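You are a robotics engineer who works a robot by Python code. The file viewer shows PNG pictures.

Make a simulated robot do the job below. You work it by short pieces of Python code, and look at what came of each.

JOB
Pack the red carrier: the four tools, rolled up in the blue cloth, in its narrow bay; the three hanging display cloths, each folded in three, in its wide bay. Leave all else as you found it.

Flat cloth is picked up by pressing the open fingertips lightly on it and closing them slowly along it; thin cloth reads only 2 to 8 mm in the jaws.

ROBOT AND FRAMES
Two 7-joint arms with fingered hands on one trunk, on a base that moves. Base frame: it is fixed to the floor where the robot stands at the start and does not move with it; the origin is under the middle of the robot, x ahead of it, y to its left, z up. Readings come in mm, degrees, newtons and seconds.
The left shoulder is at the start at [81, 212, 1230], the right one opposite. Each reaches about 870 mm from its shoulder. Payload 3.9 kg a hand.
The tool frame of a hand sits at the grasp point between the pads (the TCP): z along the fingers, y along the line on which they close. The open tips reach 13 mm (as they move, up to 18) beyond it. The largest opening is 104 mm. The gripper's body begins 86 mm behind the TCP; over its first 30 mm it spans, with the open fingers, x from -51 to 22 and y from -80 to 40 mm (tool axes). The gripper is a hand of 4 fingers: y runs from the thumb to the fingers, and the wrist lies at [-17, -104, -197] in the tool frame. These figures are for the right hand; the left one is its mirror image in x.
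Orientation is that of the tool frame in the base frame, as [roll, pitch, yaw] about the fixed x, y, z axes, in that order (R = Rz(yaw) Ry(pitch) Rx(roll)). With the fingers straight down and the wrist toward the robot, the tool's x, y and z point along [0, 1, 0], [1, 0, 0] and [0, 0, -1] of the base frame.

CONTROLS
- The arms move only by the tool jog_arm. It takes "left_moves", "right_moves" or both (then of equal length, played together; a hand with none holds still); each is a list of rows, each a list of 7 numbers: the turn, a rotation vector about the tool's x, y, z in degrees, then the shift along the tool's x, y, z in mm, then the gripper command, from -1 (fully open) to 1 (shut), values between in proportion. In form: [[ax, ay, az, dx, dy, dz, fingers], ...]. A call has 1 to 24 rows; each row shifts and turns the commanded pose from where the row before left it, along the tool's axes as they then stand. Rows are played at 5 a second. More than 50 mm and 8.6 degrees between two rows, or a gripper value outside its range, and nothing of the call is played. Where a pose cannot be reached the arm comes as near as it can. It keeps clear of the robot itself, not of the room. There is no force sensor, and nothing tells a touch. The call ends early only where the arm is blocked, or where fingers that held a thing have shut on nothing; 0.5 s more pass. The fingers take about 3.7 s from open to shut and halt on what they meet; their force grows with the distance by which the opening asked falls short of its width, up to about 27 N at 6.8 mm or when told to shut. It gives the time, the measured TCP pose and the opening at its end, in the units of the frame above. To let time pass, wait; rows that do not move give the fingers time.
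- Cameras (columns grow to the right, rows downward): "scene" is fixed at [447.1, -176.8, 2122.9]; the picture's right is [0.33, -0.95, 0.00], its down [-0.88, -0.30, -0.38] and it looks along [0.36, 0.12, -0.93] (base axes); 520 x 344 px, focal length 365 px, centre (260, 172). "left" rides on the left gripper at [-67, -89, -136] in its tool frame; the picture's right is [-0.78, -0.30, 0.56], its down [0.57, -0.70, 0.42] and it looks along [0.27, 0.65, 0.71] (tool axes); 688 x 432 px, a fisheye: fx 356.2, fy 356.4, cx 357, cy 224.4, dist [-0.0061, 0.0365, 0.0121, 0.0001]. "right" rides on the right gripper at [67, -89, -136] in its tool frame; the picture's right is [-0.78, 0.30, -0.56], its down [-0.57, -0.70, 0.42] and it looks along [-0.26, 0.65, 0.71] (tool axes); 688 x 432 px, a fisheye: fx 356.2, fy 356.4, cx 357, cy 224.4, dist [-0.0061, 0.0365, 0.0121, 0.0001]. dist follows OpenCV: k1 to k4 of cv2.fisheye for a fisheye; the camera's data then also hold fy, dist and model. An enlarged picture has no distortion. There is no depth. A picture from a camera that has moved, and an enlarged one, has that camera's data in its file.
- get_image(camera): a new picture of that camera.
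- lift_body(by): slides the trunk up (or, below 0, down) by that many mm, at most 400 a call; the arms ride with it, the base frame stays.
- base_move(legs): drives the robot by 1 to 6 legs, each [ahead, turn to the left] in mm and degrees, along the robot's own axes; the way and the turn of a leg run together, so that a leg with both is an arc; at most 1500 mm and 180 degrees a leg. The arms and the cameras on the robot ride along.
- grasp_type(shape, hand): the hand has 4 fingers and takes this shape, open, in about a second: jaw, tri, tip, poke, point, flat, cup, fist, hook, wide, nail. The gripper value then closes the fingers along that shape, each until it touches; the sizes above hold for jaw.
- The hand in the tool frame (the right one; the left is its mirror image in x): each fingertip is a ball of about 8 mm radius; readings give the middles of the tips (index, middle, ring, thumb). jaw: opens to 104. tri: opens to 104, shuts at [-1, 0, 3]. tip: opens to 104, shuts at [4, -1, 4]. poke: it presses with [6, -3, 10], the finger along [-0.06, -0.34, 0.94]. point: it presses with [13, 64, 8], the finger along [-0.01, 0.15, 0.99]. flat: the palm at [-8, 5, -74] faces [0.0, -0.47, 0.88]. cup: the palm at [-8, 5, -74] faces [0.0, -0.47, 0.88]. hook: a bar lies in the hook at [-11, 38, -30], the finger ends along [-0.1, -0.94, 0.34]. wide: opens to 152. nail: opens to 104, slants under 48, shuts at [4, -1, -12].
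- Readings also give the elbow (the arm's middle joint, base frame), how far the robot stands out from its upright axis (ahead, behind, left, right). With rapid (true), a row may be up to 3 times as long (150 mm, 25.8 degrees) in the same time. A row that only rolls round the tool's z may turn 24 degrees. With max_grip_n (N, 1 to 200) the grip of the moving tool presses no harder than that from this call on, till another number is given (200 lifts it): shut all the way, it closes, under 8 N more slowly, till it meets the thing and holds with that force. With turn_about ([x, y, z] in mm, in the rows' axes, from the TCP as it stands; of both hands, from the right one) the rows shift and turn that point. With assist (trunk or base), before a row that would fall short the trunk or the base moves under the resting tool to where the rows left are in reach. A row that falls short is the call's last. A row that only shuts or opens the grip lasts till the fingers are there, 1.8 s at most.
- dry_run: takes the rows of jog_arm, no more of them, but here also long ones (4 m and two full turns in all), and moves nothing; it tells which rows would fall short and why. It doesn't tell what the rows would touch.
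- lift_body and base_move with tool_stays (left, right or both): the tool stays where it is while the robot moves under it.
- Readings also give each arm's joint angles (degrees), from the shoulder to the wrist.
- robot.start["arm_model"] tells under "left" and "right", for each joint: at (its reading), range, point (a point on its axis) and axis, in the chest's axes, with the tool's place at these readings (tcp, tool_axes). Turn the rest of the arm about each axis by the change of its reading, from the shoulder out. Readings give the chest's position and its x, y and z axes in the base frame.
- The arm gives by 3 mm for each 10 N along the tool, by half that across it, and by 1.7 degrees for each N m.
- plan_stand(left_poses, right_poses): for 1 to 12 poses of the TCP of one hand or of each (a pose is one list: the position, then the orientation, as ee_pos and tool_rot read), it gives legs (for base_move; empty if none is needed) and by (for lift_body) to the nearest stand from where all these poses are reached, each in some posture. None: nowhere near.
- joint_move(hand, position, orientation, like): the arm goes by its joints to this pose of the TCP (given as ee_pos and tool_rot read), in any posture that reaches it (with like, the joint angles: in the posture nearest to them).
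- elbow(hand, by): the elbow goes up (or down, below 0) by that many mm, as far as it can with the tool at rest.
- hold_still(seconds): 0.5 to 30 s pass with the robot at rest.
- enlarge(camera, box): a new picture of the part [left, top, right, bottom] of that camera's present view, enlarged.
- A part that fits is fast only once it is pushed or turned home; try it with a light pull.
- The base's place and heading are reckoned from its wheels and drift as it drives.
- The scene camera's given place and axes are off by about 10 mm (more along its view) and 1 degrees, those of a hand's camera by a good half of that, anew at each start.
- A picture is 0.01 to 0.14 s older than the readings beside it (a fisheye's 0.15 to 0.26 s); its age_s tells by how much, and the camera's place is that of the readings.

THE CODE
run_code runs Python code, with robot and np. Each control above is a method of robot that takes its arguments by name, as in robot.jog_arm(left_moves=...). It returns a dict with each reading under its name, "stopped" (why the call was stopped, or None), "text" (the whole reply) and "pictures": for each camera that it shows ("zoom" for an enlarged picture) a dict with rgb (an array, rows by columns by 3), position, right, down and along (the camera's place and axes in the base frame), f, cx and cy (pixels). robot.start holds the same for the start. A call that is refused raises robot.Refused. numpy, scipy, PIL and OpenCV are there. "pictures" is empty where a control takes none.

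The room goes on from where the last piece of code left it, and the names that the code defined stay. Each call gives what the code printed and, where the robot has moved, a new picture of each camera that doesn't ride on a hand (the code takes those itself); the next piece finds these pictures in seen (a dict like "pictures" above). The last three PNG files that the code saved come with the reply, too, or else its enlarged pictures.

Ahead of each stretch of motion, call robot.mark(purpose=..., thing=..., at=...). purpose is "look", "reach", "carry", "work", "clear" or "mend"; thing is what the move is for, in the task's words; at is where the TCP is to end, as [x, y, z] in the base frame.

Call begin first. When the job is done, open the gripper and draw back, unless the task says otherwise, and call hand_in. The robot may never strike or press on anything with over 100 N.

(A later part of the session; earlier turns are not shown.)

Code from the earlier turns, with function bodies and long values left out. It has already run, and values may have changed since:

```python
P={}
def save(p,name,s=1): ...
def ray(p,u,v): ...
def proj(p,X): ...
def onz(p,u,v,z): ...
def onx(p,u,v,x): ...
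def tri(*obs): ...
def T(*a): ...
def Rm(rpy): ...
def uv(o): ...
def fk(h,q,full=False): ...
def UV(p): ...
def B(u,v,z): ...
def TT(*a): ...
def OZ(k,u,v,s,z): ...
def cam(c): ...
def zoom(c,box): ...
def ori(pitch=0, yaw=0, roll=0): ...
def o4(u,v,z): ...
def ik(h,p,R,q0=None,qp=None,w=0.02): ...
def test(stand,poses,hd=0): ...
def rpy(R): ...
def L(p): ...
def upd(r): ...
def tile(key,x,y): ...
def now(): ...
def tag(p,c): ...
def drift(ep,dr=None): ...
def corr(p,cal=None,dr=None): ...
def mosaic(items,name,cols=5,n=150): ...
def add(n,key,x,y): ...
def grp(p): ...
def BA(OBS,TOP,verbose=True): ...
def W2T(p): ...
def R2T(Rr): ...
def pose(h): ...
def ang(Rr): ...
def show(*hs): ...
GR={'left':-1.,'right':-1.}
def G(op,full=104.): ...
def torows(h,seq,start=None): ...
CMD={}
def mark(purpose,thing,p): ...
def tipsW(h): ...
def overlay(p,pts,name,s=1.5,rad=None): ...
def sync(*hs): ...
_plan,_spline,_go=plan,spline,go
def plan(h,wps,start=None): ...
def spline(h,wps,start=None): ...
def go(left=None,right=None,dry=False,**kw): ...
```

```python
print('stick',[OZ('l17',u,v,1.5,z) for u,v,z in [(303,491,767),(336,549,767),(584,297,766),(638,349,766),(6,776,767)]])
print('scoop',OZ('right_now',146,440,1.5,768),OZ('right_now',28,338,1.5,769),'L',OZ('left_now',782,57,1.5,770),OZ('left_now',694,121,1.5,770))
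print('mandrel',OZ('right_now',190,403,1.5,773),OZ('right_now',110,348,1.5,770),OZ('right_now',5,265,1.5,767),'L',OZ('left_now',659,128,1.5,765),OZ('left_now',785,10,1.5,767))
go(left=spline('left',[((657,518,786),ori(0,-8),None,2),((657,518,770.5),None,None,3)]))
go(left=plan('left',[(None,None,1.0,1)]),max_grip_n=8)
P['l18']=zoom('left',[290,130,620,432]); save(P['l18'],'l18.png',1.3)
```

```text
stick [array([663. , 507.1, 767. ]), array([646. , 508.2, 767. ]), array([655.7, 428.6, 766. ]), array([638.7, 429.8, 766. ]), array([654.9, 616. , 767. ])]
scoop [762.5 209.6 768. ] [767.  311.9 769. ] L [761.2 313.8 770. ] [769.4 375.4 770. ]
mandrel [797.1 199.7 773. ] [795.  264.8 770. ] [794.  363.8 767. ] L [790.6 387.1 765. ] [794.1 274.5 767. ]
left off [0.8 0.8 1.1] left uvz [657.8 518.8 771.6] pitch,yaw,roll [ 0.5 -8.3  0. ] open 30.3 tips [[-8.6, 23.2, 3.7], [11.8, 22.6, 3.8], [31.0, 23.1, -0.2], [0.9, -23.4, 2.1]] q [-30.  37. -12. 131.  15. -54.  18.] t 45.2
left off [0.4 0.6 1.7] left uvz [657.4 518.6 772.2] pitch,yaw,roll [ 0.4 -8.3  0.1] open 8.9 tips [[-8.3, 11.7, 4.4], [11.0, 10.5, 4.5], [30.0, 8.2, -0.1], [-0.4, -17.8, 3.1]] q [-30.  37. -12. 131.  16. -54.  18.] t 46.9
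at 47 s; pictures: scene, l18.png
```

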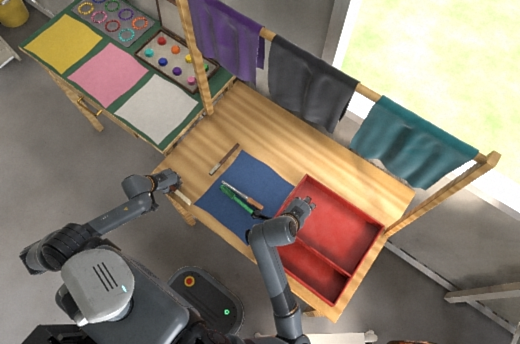

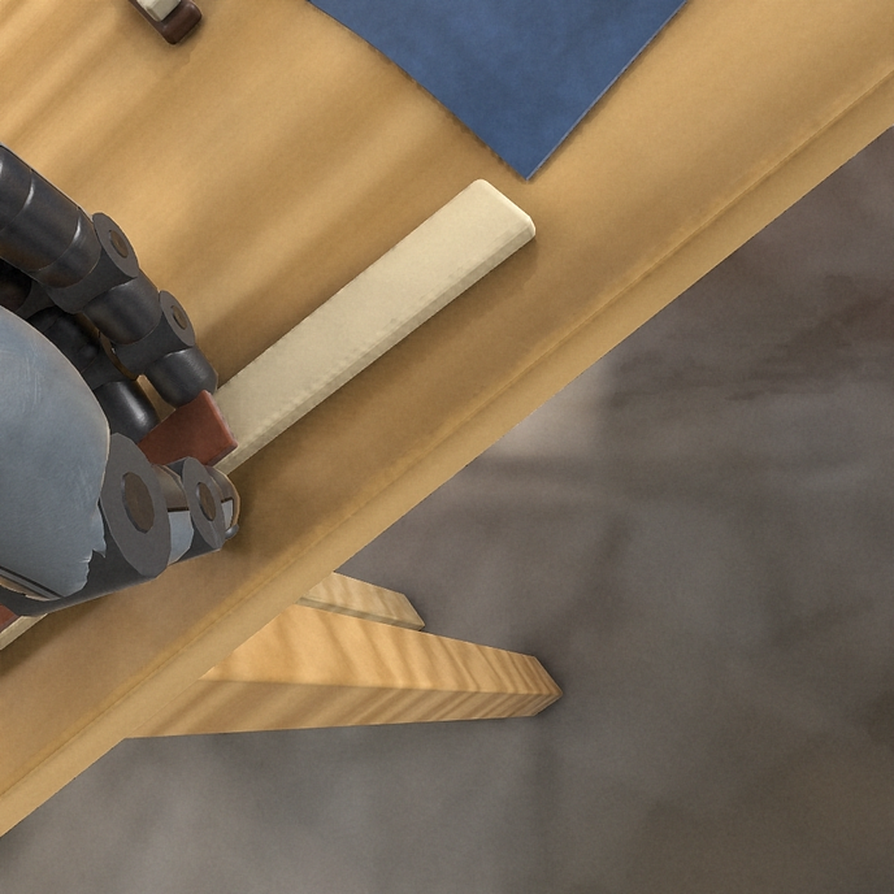

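```python
mark('carry','buff stick (tool)',(769,284,787))
go(left=spline('left',[((658,517,800),ori(0,-8),None,3),((715,400,835),None,None,4),((769,284,803),ori(0,-6),None,5)]))
now(); save(P['right_now'],'right.png',1.5)
P['l19']=zoom('left',[200,130,600,432]); save(P['l19'],'l19.png',1.5)
```

```text
left off [ 0.6 -0.1  0.2] left uvz [769.6 283.9 803.2] pitch,yaw,roll [ 0.2 -6.   0.2] open 8.9 tips [[-7.6, 12.9, 4.5], [11.4, 12.0, 4.9], [29.6, 8.6, 0.0], [1.0, -16.9, 3.2]] q [  7.  15. -41. 111.  -8. -77.  40.] t 49.8
at 50 s; pictures: scene, right.png, l19.png
```

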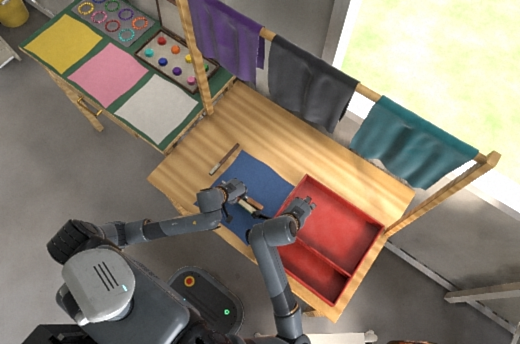

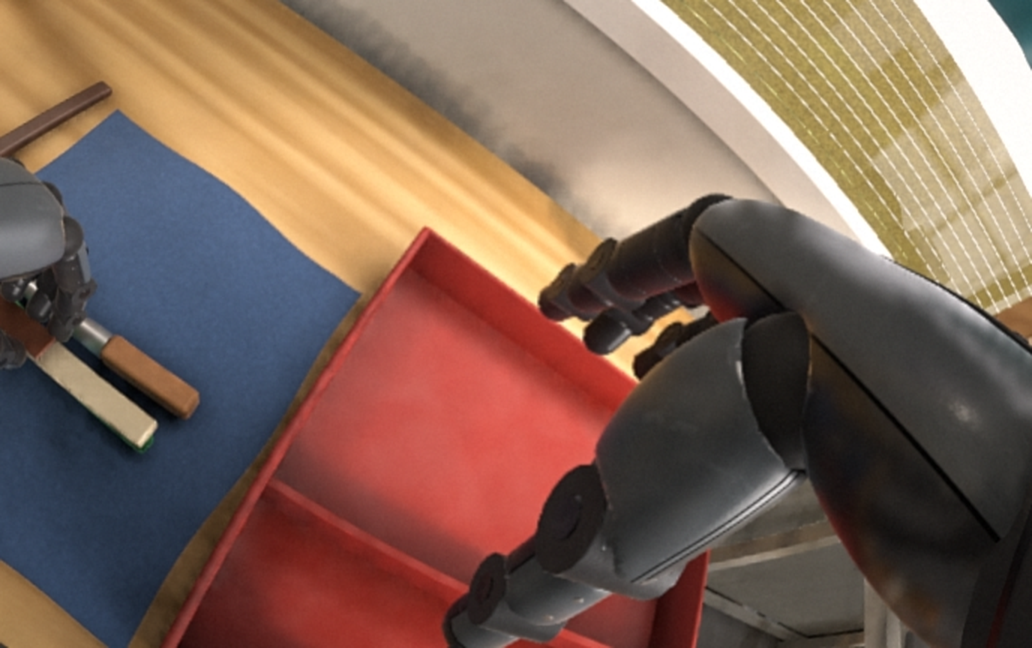

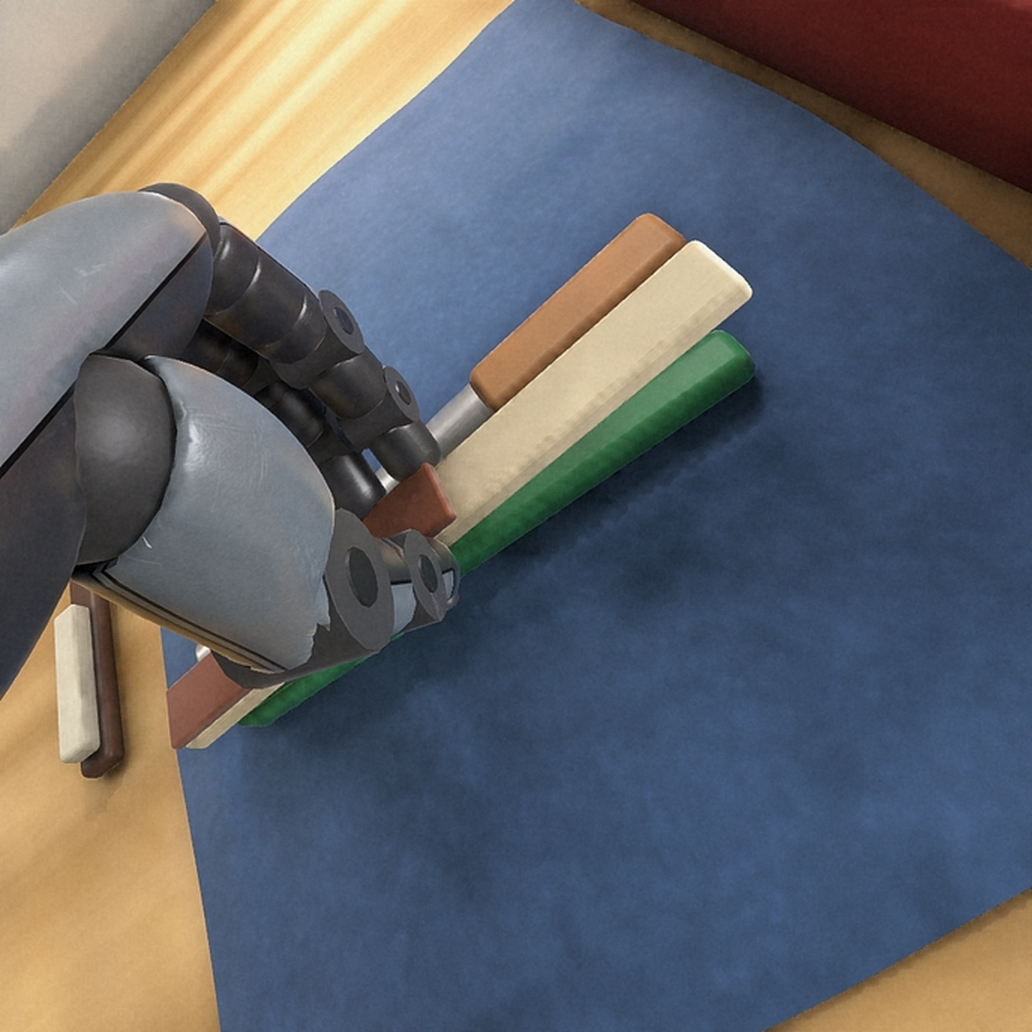

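```python
print('stick',[OZ('l19',u,v,1.5,z) for u,v,z in [(695,240,799),(752,287,799),(426,463,800),(456,517,800),(166,690,800),(173,747,800)]])
print('scoop',[OZ('l19',u,v,1.5,z) for u,v,z in [(720,330,770),(755,372,762),(460,573,762),(268,725,762)]])
print('mandrel',[OZ('l19',u,v,1.5,z) for u,v,z in [(648,213,779),(470,378,779),(490,412,762)]])
```

```text
stick [array([774.5, 190.4, 799. ]), array([756.3, 190.6, 799. ]), array([772.7, 271.7, 800. ]), array([756. , 271.7, 800. ]), array([768.6, 367.5, 800. ]), array([753.9, 368.6, 800. ])]
scoop [array([768.4, 196.3, 770. ]), array([757.7, 196.7, 762. ]), array([762.5, 290.6, 762. ]), array([760.9, 367.5, 762. ])]
mandrel [array([804.6, 187.5, 779. ]), array([800. , 254.1, 779. ]), array([798. , 257.8, 762. ])]
at 50 s; pictures: none, as the robot has not moved
```

```python
go(left=plan('left',[((773,286,792),ori(0,-9),None,1),((773,286,787.5),None,None,1),(None,None,G(23),1)]))
mark('reach','brush (tool)',(864,445,771))
go(left=spline('left',[((773,287,815),ori(0,-9),None,2),((820,370,845),ori(0,-52),G(30),6),((864,445,812),ori(0,-92),None,6)]))
now(); save(P['right_now'],'right.png',1.5); save(P['left_now'],'left.png',1.5)
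P['l20']=zoom('left',[290,130,620,432]); save(P['l20'],'l20.png',1.5)
```

```text
left off [-0.6  0.5  0.3] left uvz [772.4 286.5 787.8] pitch,yaw,roll [ 0.3 -9.3  0.1] open 23.7 tips [[-8.0, 19.6, 3.2], [11.0, 20.3, 4.2], [31.7, 18.3, 0.0], [0.0, -21.7, 2.2]] q [  7.  16. -41. 109.  -6. -73.  38.] t 51.5
left off [ 0.3 -0.6  0.4] left uvz [864.3 444.4 812.4] pitch,yaw,roll [  0.3 -92.3   0.3] open 29.2 tips [[-9.4, 23.3, 3.3], [11.4, 22.8, 3.9], [31.3, 23.0, 0.0], [0.1, -22.9, 2.9]] q [ 37.  37. -25.  74.  83. -84. -73.] t 54.8
at 55 s; pictures: scene, right.png, left.png, l20.png
```

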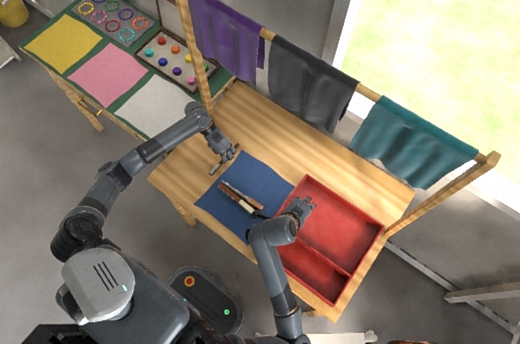

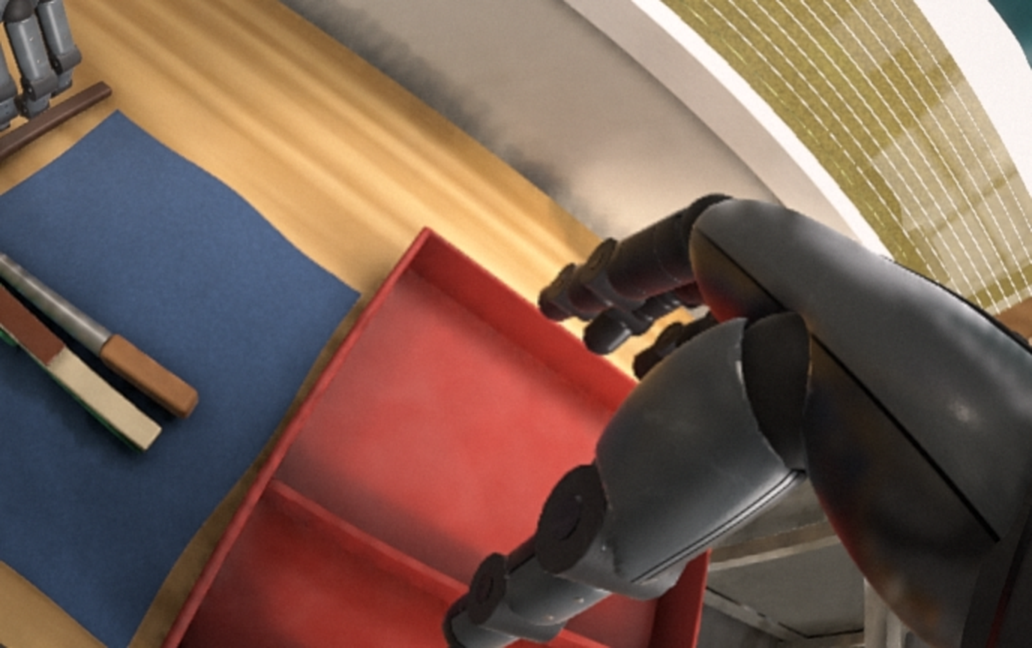

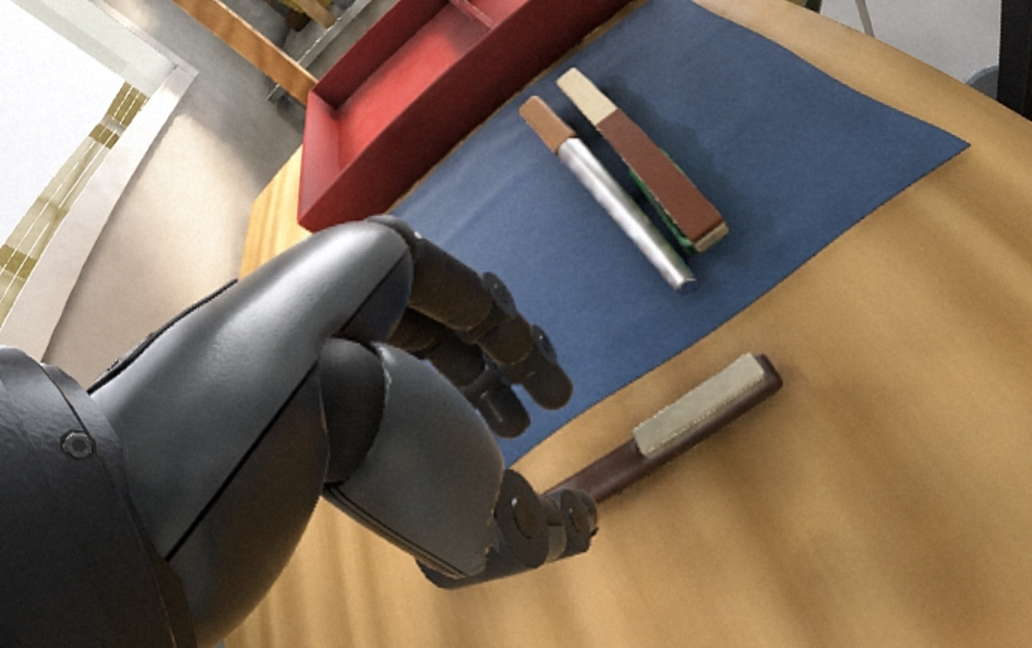

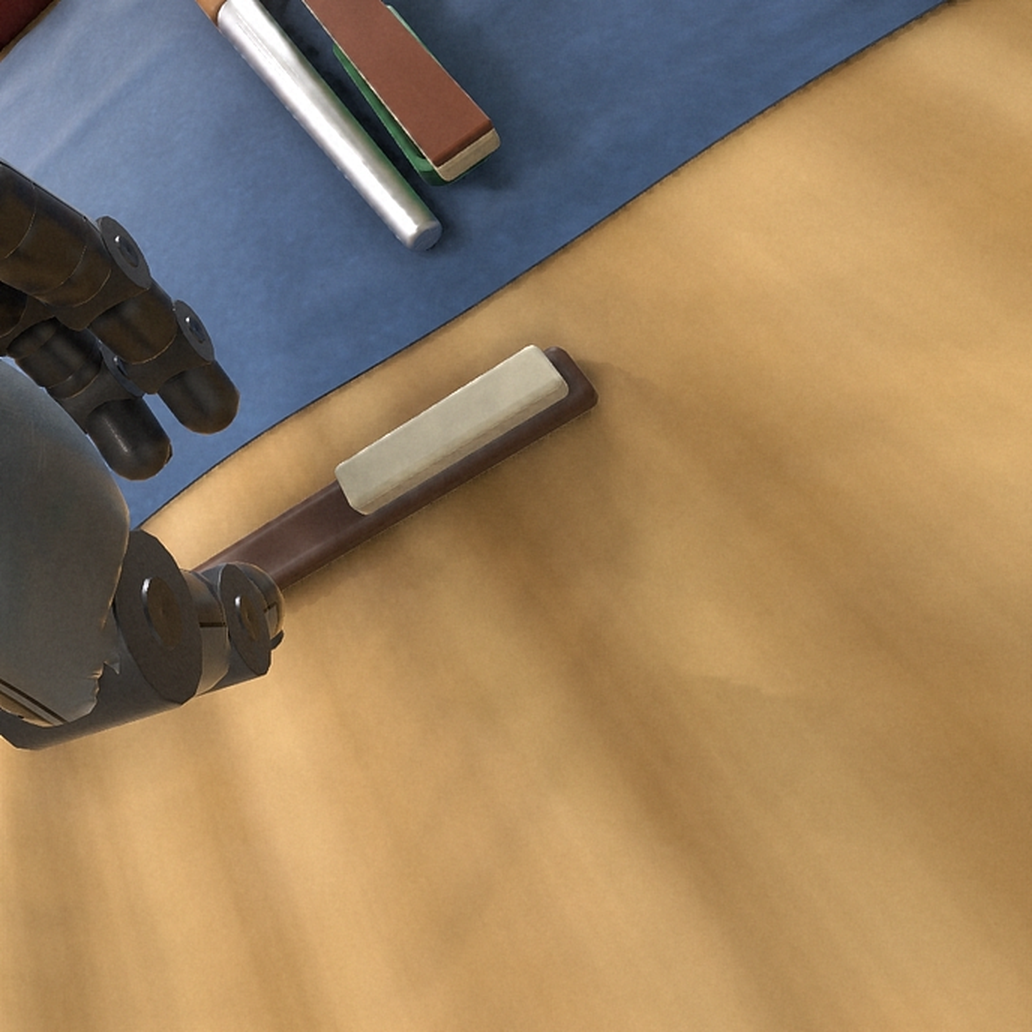

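```python
print('brush',[OZ('l20',u,v,1.5,z) for u,v,z in [(558,347,767),(598,402,759),(280,513,767),(300,581,759)]],'edge',OZ('l20',250,440,1.5,760),OZ('l20',140,525,1.5,760))
print('stick',OZ('l20',437,167,1.5,780),OZ('l20',494,128,1.5,780),'mand',OZ('l20',427,236,1.5,765))
go(left=spline('left',[((864,446,786),ori(0,-94),None,2),((864,446,770.5),None,None,3)]))
go(left=plan('left',[(None,None,1.0,1)]),max_grip_n=8)
P['l21']=zoom('left',[290,130,620,432]); save(P['l21'],'l21.png',1.3)
```

```text
brush [array([786.8, 442.6, 767. ]), array([787.6, 455. , 759. ]), array([863.8, 437.7, 767. ]), array([869.6, 451.9, 759. ])] edge [864.8 410.4 760. ] [906.7 412.  760. ]
stick [781.  389.7 780. ] [764.8 390.9 780. ] mand [793.1 394.1 765. ]
left off [ 0.5 -0.2  0.7] left uvz [864.5 445.8 771.2] pitch,yaw,roll [  0.1 -94.1   0.1] open 29.2 tips [[-9.4, 23.3, 3.3], [11.4, 22.8, 3.9], [31.3, 23.0, 0.0], [0.1, -22.9, 2.9]] q [ 38.  34. -27.  66.  82. -82. -80.] t 56.2
left off [ 0.4 -0.2  1.8] left uvz [864.4 445.8 772.3] pitch,yaw,roll [  0.1 -94.1   0.2] open 11.5 tips [[-8.0, 10.5, 4.0], [11.1, 10.9, 3.3], [29.8, 7.1, 1.5], [-0.3, -17.0, 2.8]] q [ 38.  34. -27.  66.  82. -83. -80.] t 57.9
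at 58 s; pictures: scene, l21.png
```

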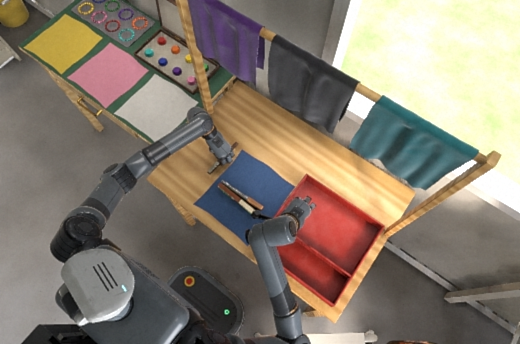

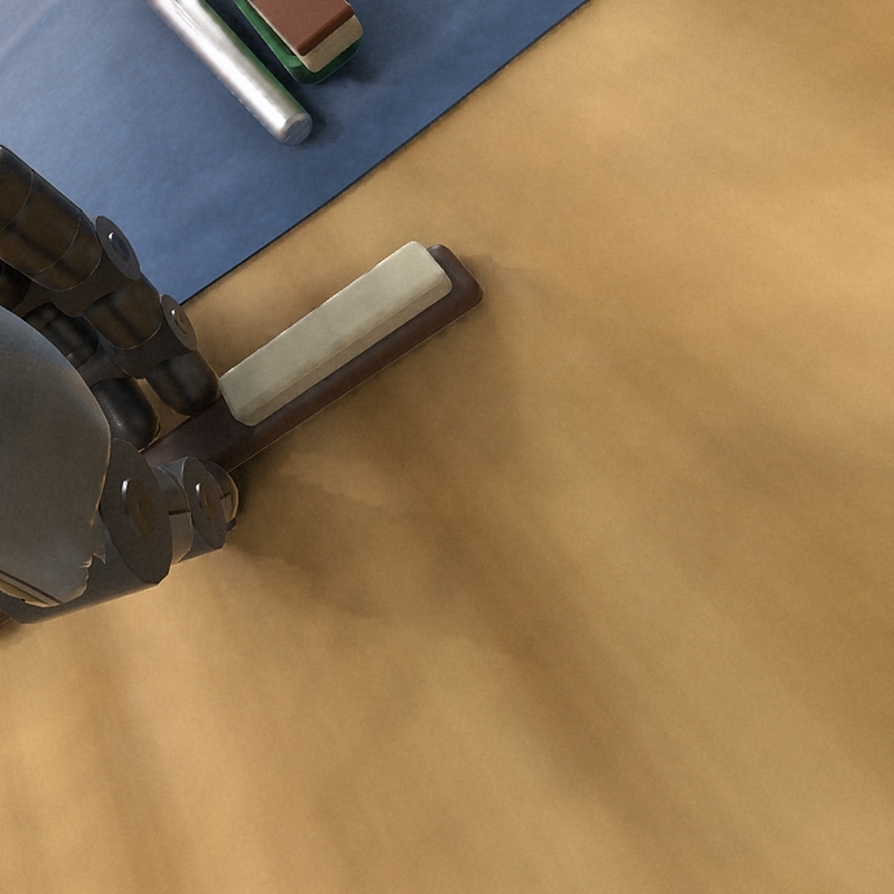

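```python
mark('carry','brush (tool)',(786,275,793))
go(left=spline('left',[((863,444,802),ori(0,-90),None,3),((825,360,840),ori(0,-48),None,6),((786,275,808),ori(0,-4),None,6)]))
now(); save(P['right_now'],'right.png',1.5)
P['l22']=zoom('left',[200,130,600,432]); save(P['l22'],'l22.png',1.5)
```

```text
STOPPED: stopped in row 5 (left hand): the held thing left the tool; the commanded pose is now the measured one
t: 59.2
left_ee_pos: [951.7, 147.9, 816.7]
left_tool_rot: [179.8, -0.3, -7.5]
left_opening: 0.0
left_shape: jaw
left_fingertips: [[-7.3, 4.4, 3.8], [10.6, 3.7, 4.2], [30.2, 4.1, -0.5], [-0.1, -7.8, 3.5]]
left_joint angles: [30.7, 38.1, -23.3, 84.3, 77.2, -77.7, -57.1]
left_elbow: [673.9, 422.8, 1011.0]
right_ee_pos: [774.4, -178.3, 980.6]
right_tool_rot: [179.9, 0.0, 71.8]
right_opening: 104.0
right_shape: jaw
right_fingertips: [[11.7, 59.3, 3.4], [-10.3, 59.8, 4.5], [-35.0, 60.4, -1.1], [0.3, -60.2, 1.1]]
right_joint angles: [22.2, 39.0, -26.1, 130.7, 23.1, -97.9, 48.1]
right_elbow: [403.0, -289.8, 991.0]
left joints allow a turn about the tool's z of: [130.0, -240.0]
trunk travel left (down, up): [-646.0, 294.0]
robot x, y, heading: [322.8, 141.5, -17.7]
stands out: [650.0, 240.0, 460.0, 460.0]
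chest position: [325.5, 140.0, 1193.0]
chest axes: [[0.9515, -0.3076, 0.0005], [0.3076, 0.9515, 0.0], [-0.0005, 0.0001, 1.0]]
stopped in row 5 (left hand): the held thing left the tool; the commanded pose is now the measured one
left off [ 71.5 157.6   8.7] left uvz [857.5 432.6 816.7] pitch,yaw,roll [  0.2 -79.4   0.3] open 0.0 tips [[-7.3, 4.4, 3.8], [10.6, 3.7, 4.2], [30.2, 4.1, -0.5], [-0.1, -7.8, 3.5]] q [ 31.  38. -23.  84.  77. -78. -57.] t 59.2
at 59 s; pictures: scene, right.png, l22.png
```

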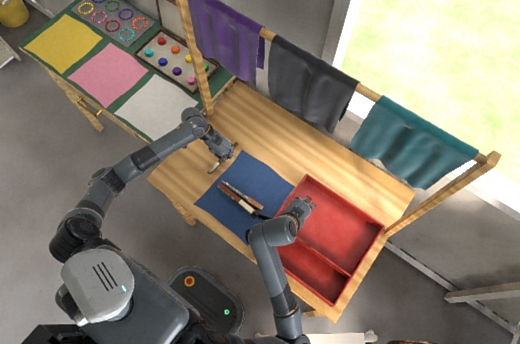

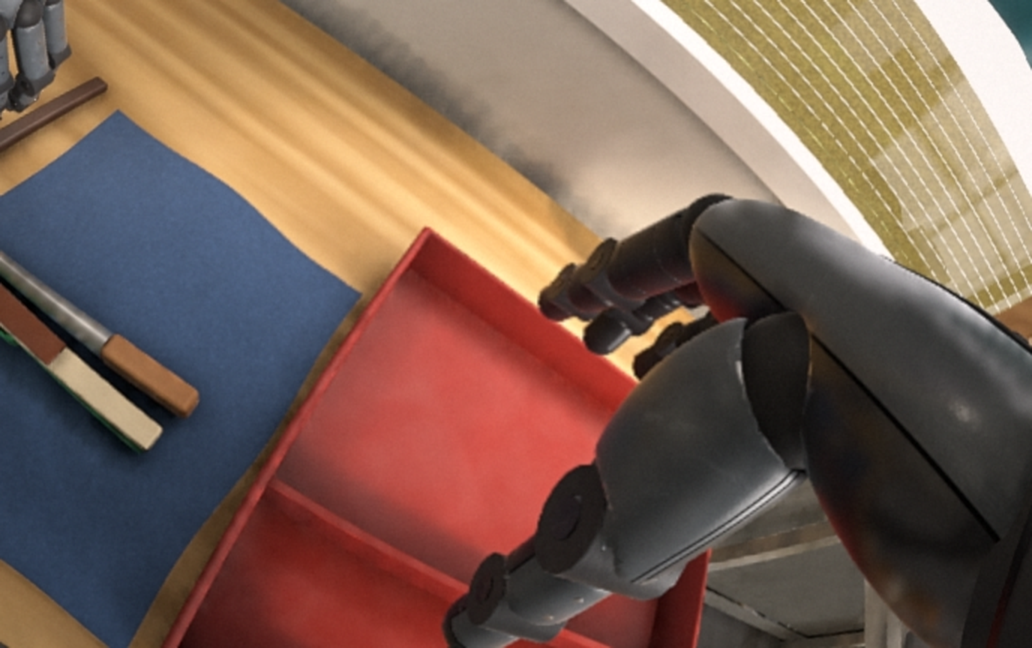

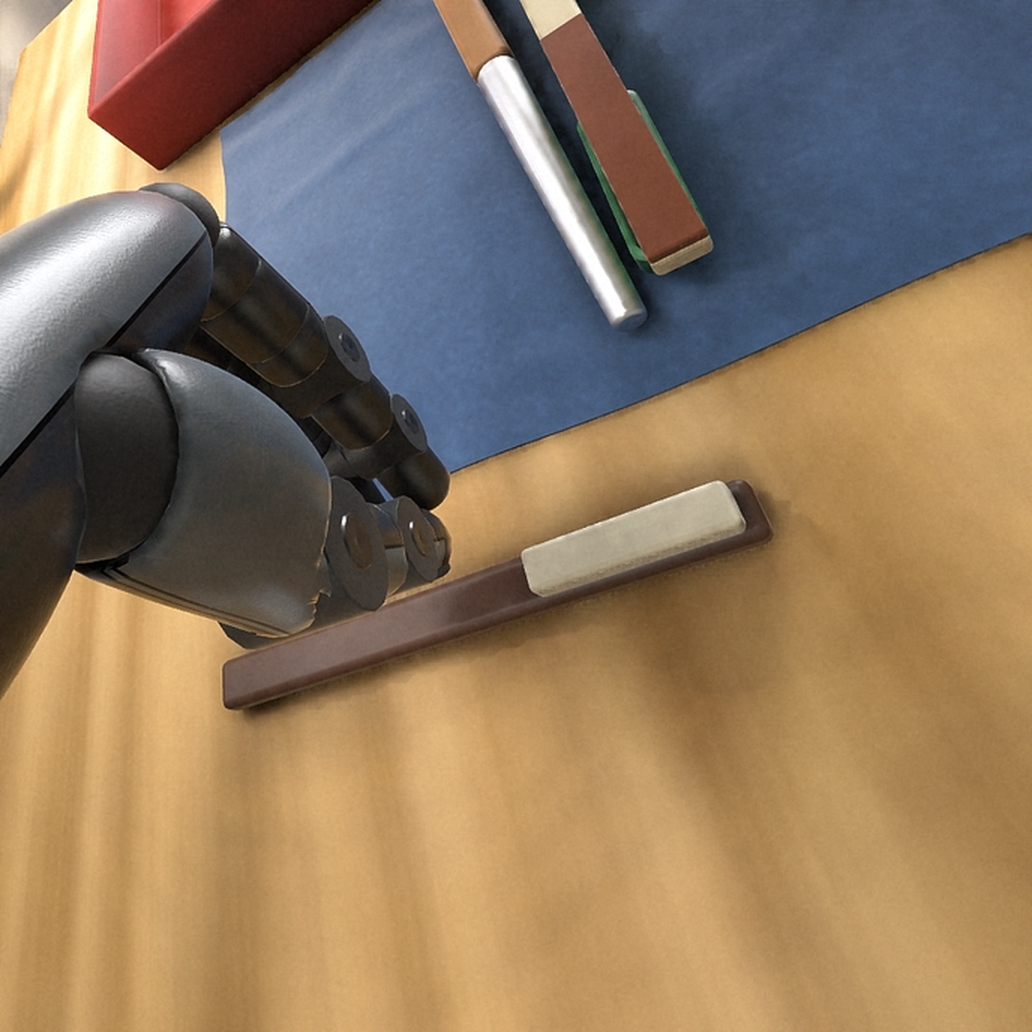

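```python
sync('left')
print('brush',[OZ('l22',u,v,1.5,z) for u,v,z in [(742,480,767),(773,535,759),(223,663,767),(232,710,759),(480,571,767),(480,632,759)]])
mark('mend','brush (tool)',(868,447,765))
r=upd(robot.grasp_type(shape='nail',hand='left')); GR['left']=-1; show('left')
go(left=spline('left',[((868,447,800),ori(0,-91.5),G(25),6),(None,None,G(25),1)]))
P['l23']=zoom('left',[290,130,620,432]); overlay(P['l23'],tipsW('left'),'l23.png',rad=[8]*4)
```

```text
brush [array([785.1, 441. , 767. ]), array([784.6, 453.6, 759. ]), array([962.2, 440. , 767. ]), array([966.2, 453.6, 759. ]), array([859.9, 440.2, 767. ]), array([867.8, 454.2, 759. ])]
left uvz [857.7 432.9 816.5] pitch,yaw,roll [  0.2 -79.6   0.3] open 92.1 tips [[-12.1, 57.3, 2.8], [11.4, -5.0, -41.6], [30.2, -8.2, -51.8], [0.0, -55.8, 1.5]] q [ 31.  38. -23.  84.  77. -78. -57.] t 60.1
left off [ 0.1 -0.3 -0.2] left uvz [868.1 446.7 799.8] pitch,yaw,roll [  0.  -91.6   0.2] open 24.8 tips [[-9.1, 16.9, -12.1], [10.9, -3.1, -46.7], [30.8, -7.2, -55.4], [-1.0, -21.7, -12.9]] q [ 38.  36. -26.  70.  82. -84. -74.] t 62.0
at 62 s; pictures: scene, l23.png
```

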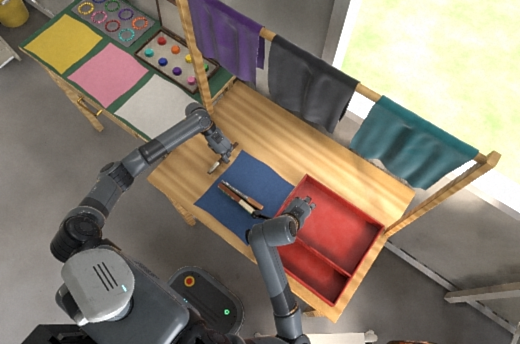

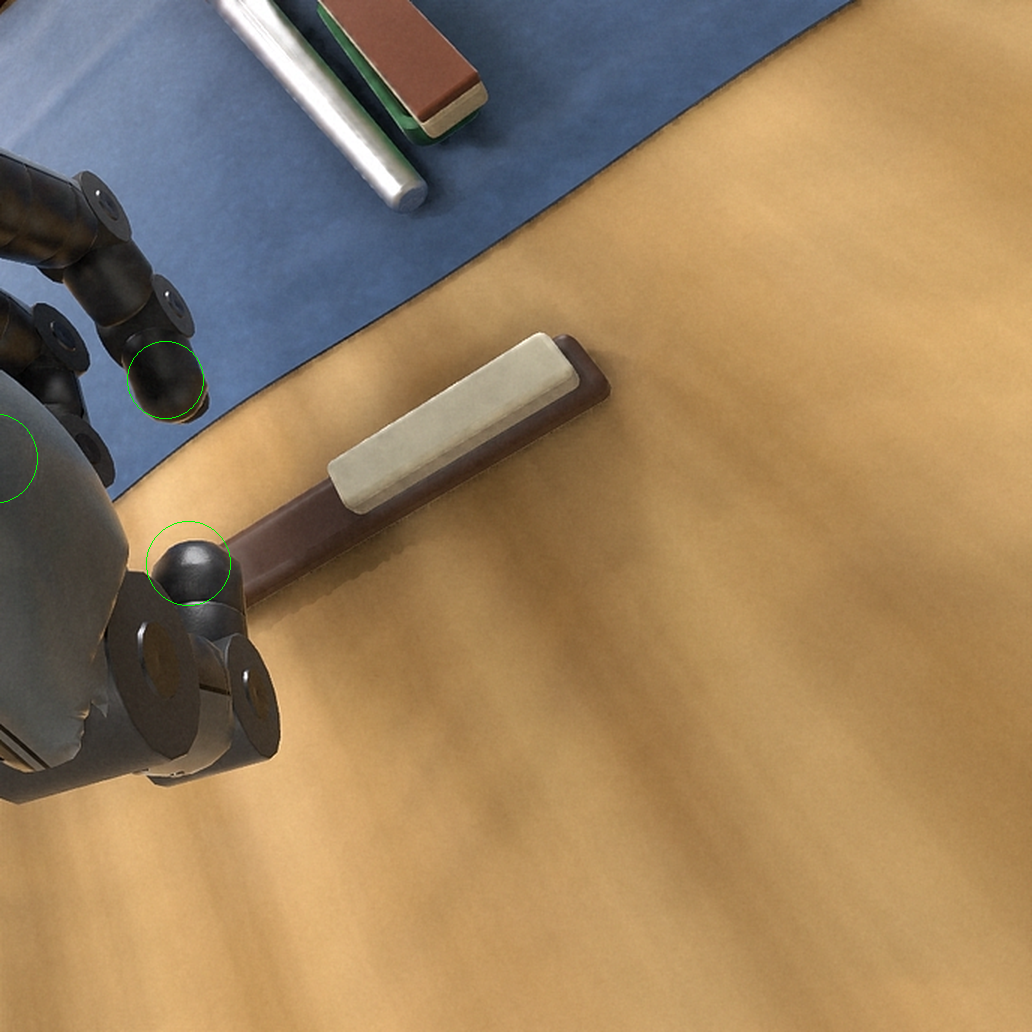

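```python
go(left=spline('left',[((869.4,445.6,770),ori(0,-79),None,3),((869.4,445.6,754),None,None,3)]))
P['l24']=zoom('left',[290,130,620,432]); save(P['l24'],'l24.png',1.3)
```

```text
left off [ 0.4 -0.1 -0.3] left uvz [869.8 445.5 753.7] pitch,yaw,roll [ -0.3 -79.1   0.1] open 25.5 tips [[-9.1, 18.8, -12.2], [10.9, -3.0, -45.5], [30.3, -7.2, -53.8], [-0.3, -20.6, -12.9]] q [ 33.  34. -26.  70.  76. -73. -66.] t 63.7
at 64 s; pictures: scene, l24.png
```

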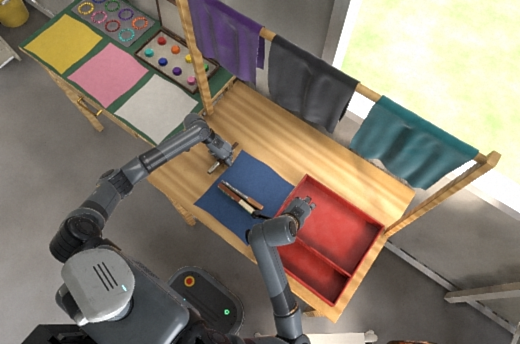

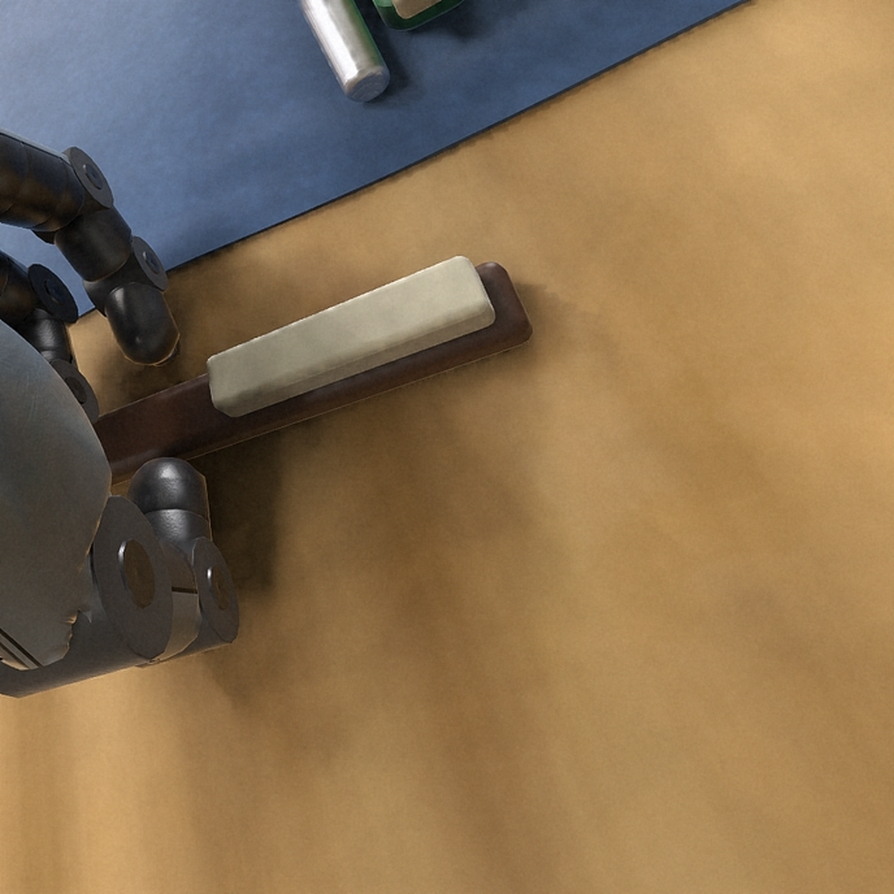

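```python
go(left=plan('left',[((869.4,445.6,752.5),None,None,1),(None,None,1.0,1)]),max_grip_n=5)
mark('carry','brush (tool)',(786,280,778))
go(left=plan('left',[((869.4,445.6,784.5),None,None,4)]))
P['l25']=zoom('left',[200,130,600,432]); save(P['l25'],'l25.png',1.3)
```

```text
left off [ 0.5 -0.2  0.3] left uvz [869.9 445.4 752.8] pitch,yaw,roll [ -0.2 -79.1   0.1] open 14.1 tips [[-7.7, 12.5, -13.0], [10.8, -2.7, -49.0], [30.0, -6.6, -56.6], [-0.7, -15.0, -13.3]] q [ 33.  34. -26.  70.  77. -73. -66.] t 65.2
left off [0.7 0.3 0.2] left uvz [870.1 445.9 784.7] pitch,yaw,roll [ -0.3 -79.1   0.1] open 12.6 tips [[-7.7, 12.6, -12.1], [11.1, -2.1, -56.4], [30.5, -4.5, -62.9], [-0.1, -16.6, -13.5]] q [ 33.  36. -24.  76.  77. -76. -63.] t 66.4
at 66 s; pictures: scene, l25.png
```

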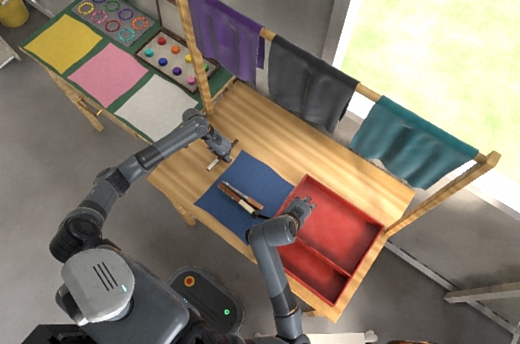

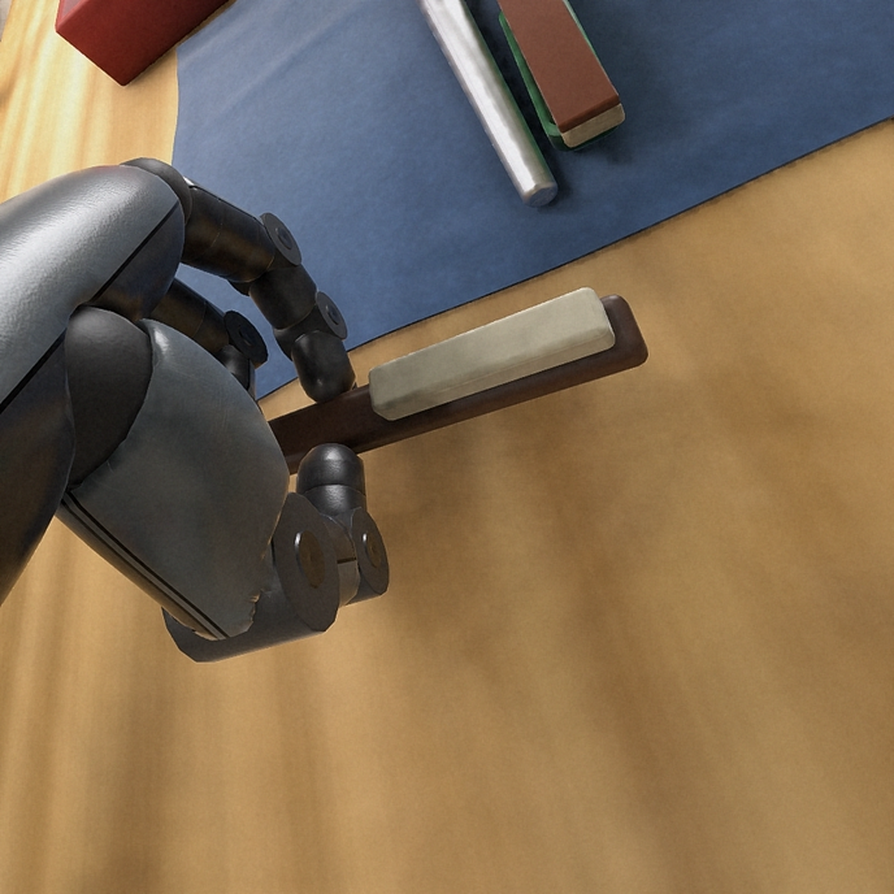

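```python
print([OZ('l25',u,v,1.3,z) for u,v,z in [(620,295,798),(648,355,790),(270,420,798),(292,472,790)]])
go(left=spline('left',[((830,370,818),ori(0,-40),None,6),((785,280,795),ori(0,12),None,7)]))
now(); save(P['right_now'],'right.png',1.5)
P['l26']=zoom('left',[200,130,600,432]); save(P['l26'],'l26.png',1.5)
```

```text
[array([788.2, 449.2, 798. ]), array([788.7, 460.6, 790. ]), array([882.8, 441.7, 798. ]), array([883., 455., 790.])]
left off [ 1.  -0.5 -0.9] left uvz [786.  279.5 794.1] pitch,yaw,roll [-0.  12.2 -0.1] open 12.6 tips [[-7.7, 12.6, -12.1], [11.1, -2.1, -56.4], [30.5, -4.5, -62.9], [-0.1, -16.6, -13.5]] q [ 11.  10. -43. 102. -16. -83.  59.] t 69.4
at 69 s; pictures: scene, right.png, l26.png
```

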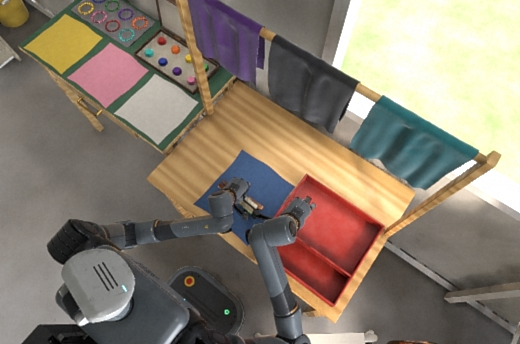

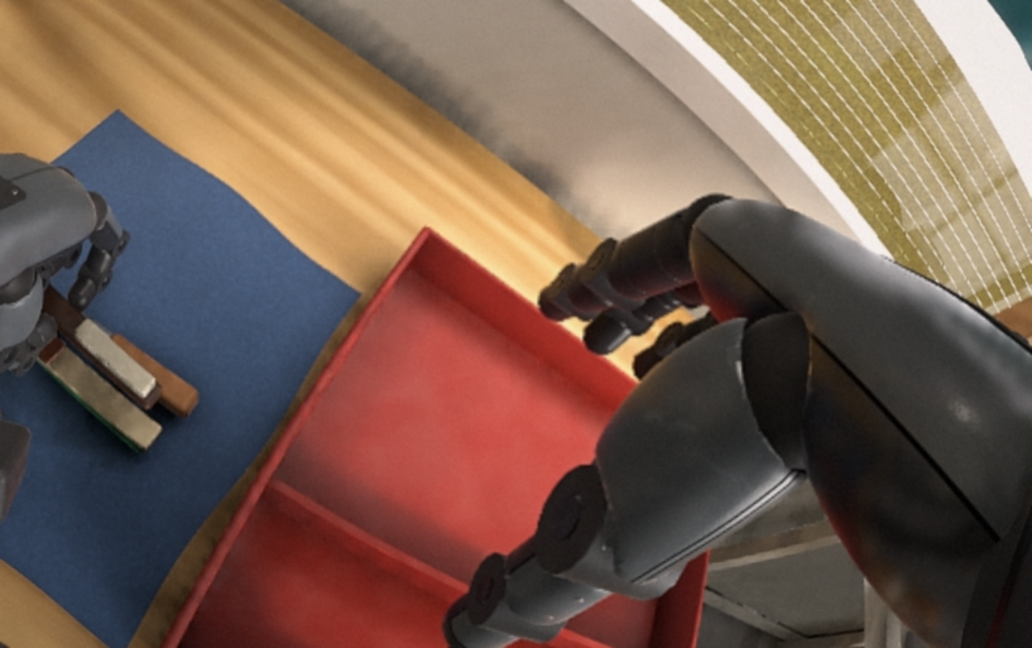

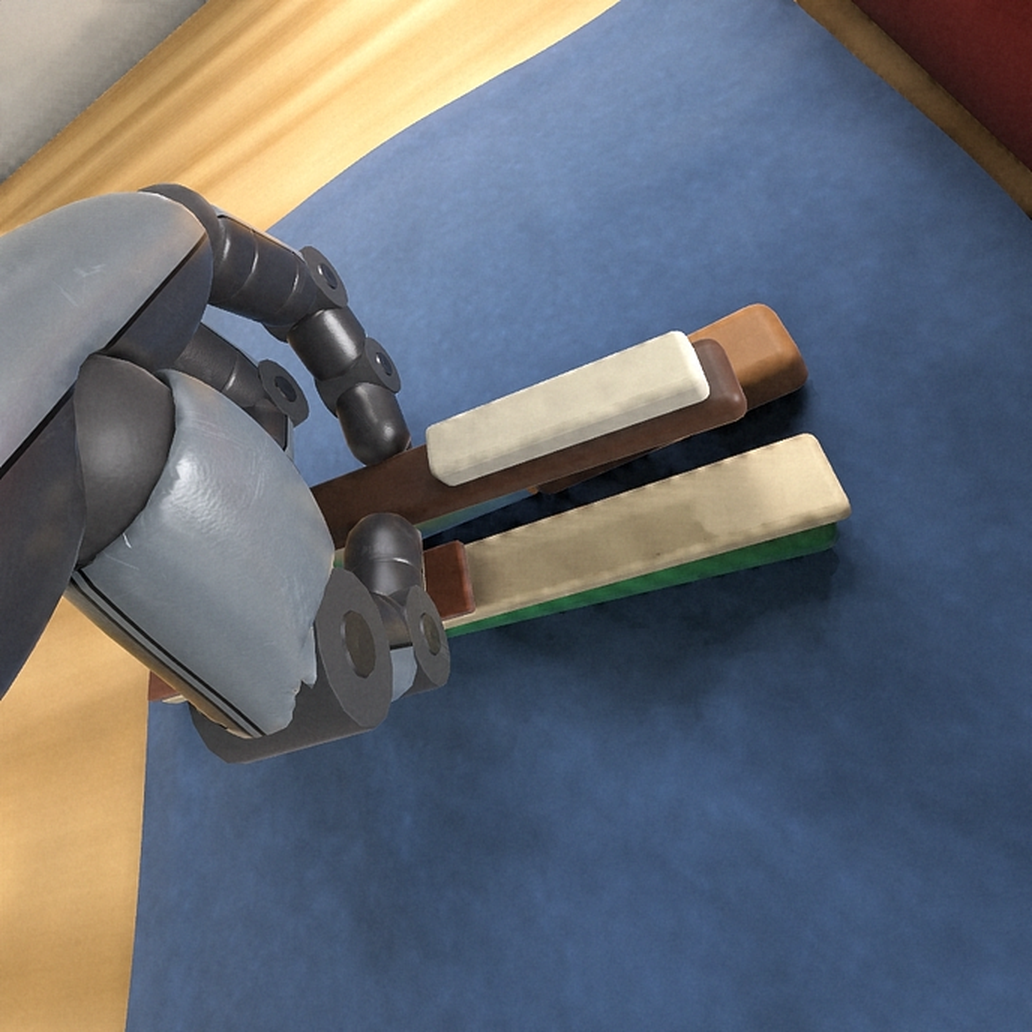

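```python
print('brush',[OZ('l26',u,v,1.5,z) for u,v,z in [(716,340,807),(747,405,799),(312,488,807),(420,522,799)]])
print('stick',[OZ('l26',u,v,1.5,z) for u,v,z in [(810,433,779),(850,505,779),(462,541,780),(474,612,780)]])
print('mandrel',[OZ('l26',u,v,1.5,z) for u,v,z in [(762,304,779),(806,380,762),(545,492,762)]])
```

```text
brush [array([785.6, 197.3, 807. ]), array([775. , 197.4, 799. ]), array([789.9, 292.6, 807. ]), array([775.6, 269.1, 799. ])]
stick [array([773.5, 189.4, 779. ]), array([758.1, 189.2, 779. ]), array([775.5, 268.6, 780. ]), array([758.6, 269.1, 780. ])]
mandrel [array([804.8, 185.7, 779. ]), array([791.8, 184.2, 762. ]), array([787.6, 250.7, 762. ])]
at 69 s; pictures: none, as the robot has not moved
```

```python
go(left=plan('left',[((786,282,782),None,None,1),((786,282,777),None,None,1),(None,None,G(24),1)]))
mark('clear','brush (tool)',(750,340,840))
go(left=spline('left',[((782,286,808),None,None,2),((745,345,840),ori(0,2),None,4)]))
r=upd(robot.grasp_type(shape='jaw',hand='left')); GR['left']=-1
now(); save(P['right_now'],'right.png',1.5); save(P['left_now'],'left.png',1.5)
sync()
sl=spline('left',[((686,385,800),ori(2,-8),G(32),12),((686,385,772),None,None,3),((790,385,815),None,None,5)]); sr=spline('right',[((700,180,860),ori(2,6),G(32),8),((686,197,800),ori(2,8),None,4),((686,197,772),None,None,3),((790,197,815),None,None,5)])
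go(sl,sr,dry=True);
```

```text
left off [0.3 0.3 0.8] left uvz [786.3 282.3 777.8] pitch,yaw,roll [-0.2 12.1 -0.1] open 26.3 tips [[-9.3, 17.1, -11.5], [11.1, -2.1, -56.4], [30.5, -4.5, -62.9], [0.1, -22.2, -14.2]] q [ 11.  12. -44. 100. -15. -81.  61.] t 71.0
left off [-0.3  0.  -0.5] left uvz [744.7 345.  839.5] pitch,yaw,roll [0.4 1.9 0. ] open 24.1 tips [[-8.3, 19.1, -12.2], [11.0, -3.0, -46.8], [30.0, -7.0, -55.0], [-1.0, -21.2, -12.7]] q [  3.  24. -38. 123.  -6. -84.  46.] t 72.7
left 20 rows; max step 36.7 0.8
right 20 rows; max step 36.7 0.8
every row is in reach
left fingertips at the last pose, as now bent (base frame): [[920.0, 88.0, 814.0], [928.0, 109.0, 812.0], [934.0, 132.0, 815.0], [820.0, 150.0, 812.0]]
right fingertips at the last pose, as now bent (base frame): [[874.0, -54.0, 815.0], [871.0, -77.0, 814.0], [867.0, -100.0, 818.0], [755.0, -45.0, 812.0]]
at 74 s; pictures: scene, right.png, left.png
```

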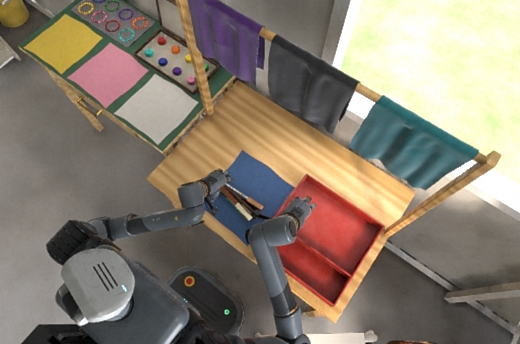

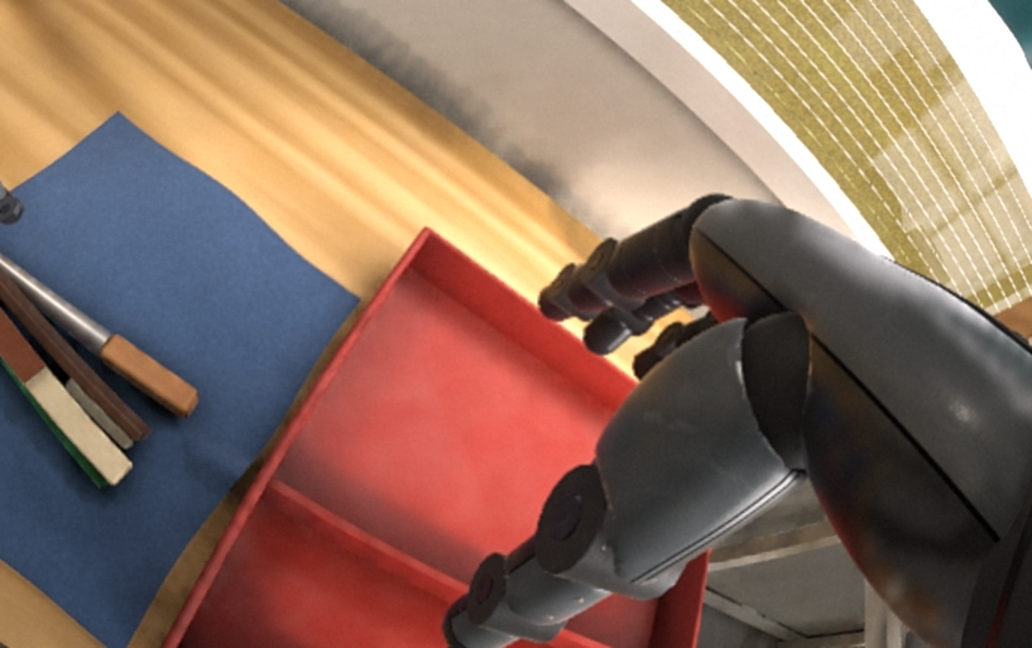

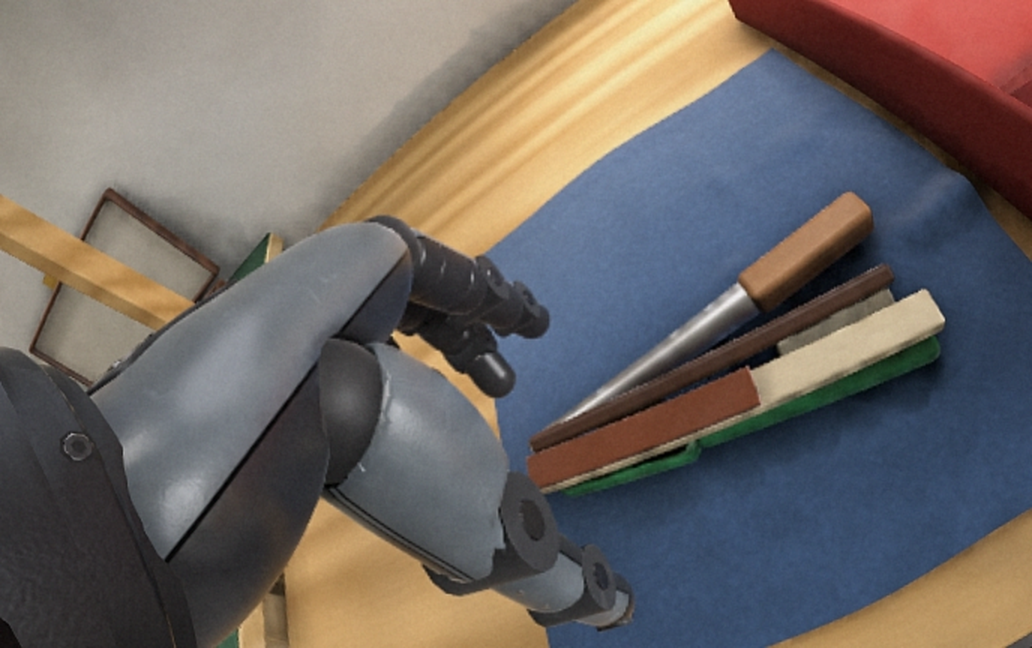

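```python
P['l27']=zoom('left',[330,100,660,360]); save(P['l27'],'l27.png',1.5)
P['s5']=zoom('scene',[190,145,300,250]); save(P['s5'],'s5.png',2)
for n,u,v,z in [('mand far',848,192,779),('mand near',872,232,762),('mand j',739,276,779),('brush end',888,270,776),('stick far',927,289,779),('stick near',945,320,779),('scoop near',940,354,762),('stick L near',535,488,780),('stick L far',527,457,780),('brush L',532,440,777),('bowl near',698,462,762)]:
    print(n,OZ('left_now',u,v,1.5,z))
for n,u,v,z in [('mand',190,403,773),('scoop',103,486,765),('stick',120,472,779)]: print(n,OZ('right_now',u,v,1.5,z))
```

```text
mand far [804.4 189.6 779. ]
mand near [790.  188.8 762. ]
mand j [800.8 255.6 779. ]
brush end [762.2 201.2 776. ]
stick far [743.7 195.2 779. ]
stick near [728.9 198.2 779. ]
scoop near [724.1 203.  762. ]
stick L near [763.1 384.  780. ]
stick L far [779.7 383.2 780. ]
brush L [788.4 379.5 777. ]
bowl near [742.7 314.2 762. ]
mand [797.1 199.4 773. ]
scoop [724.7 215.3 765. ]
stick [736.2 208.5 779. ]
at 74 s; pictures: l27.png, s5.png
```

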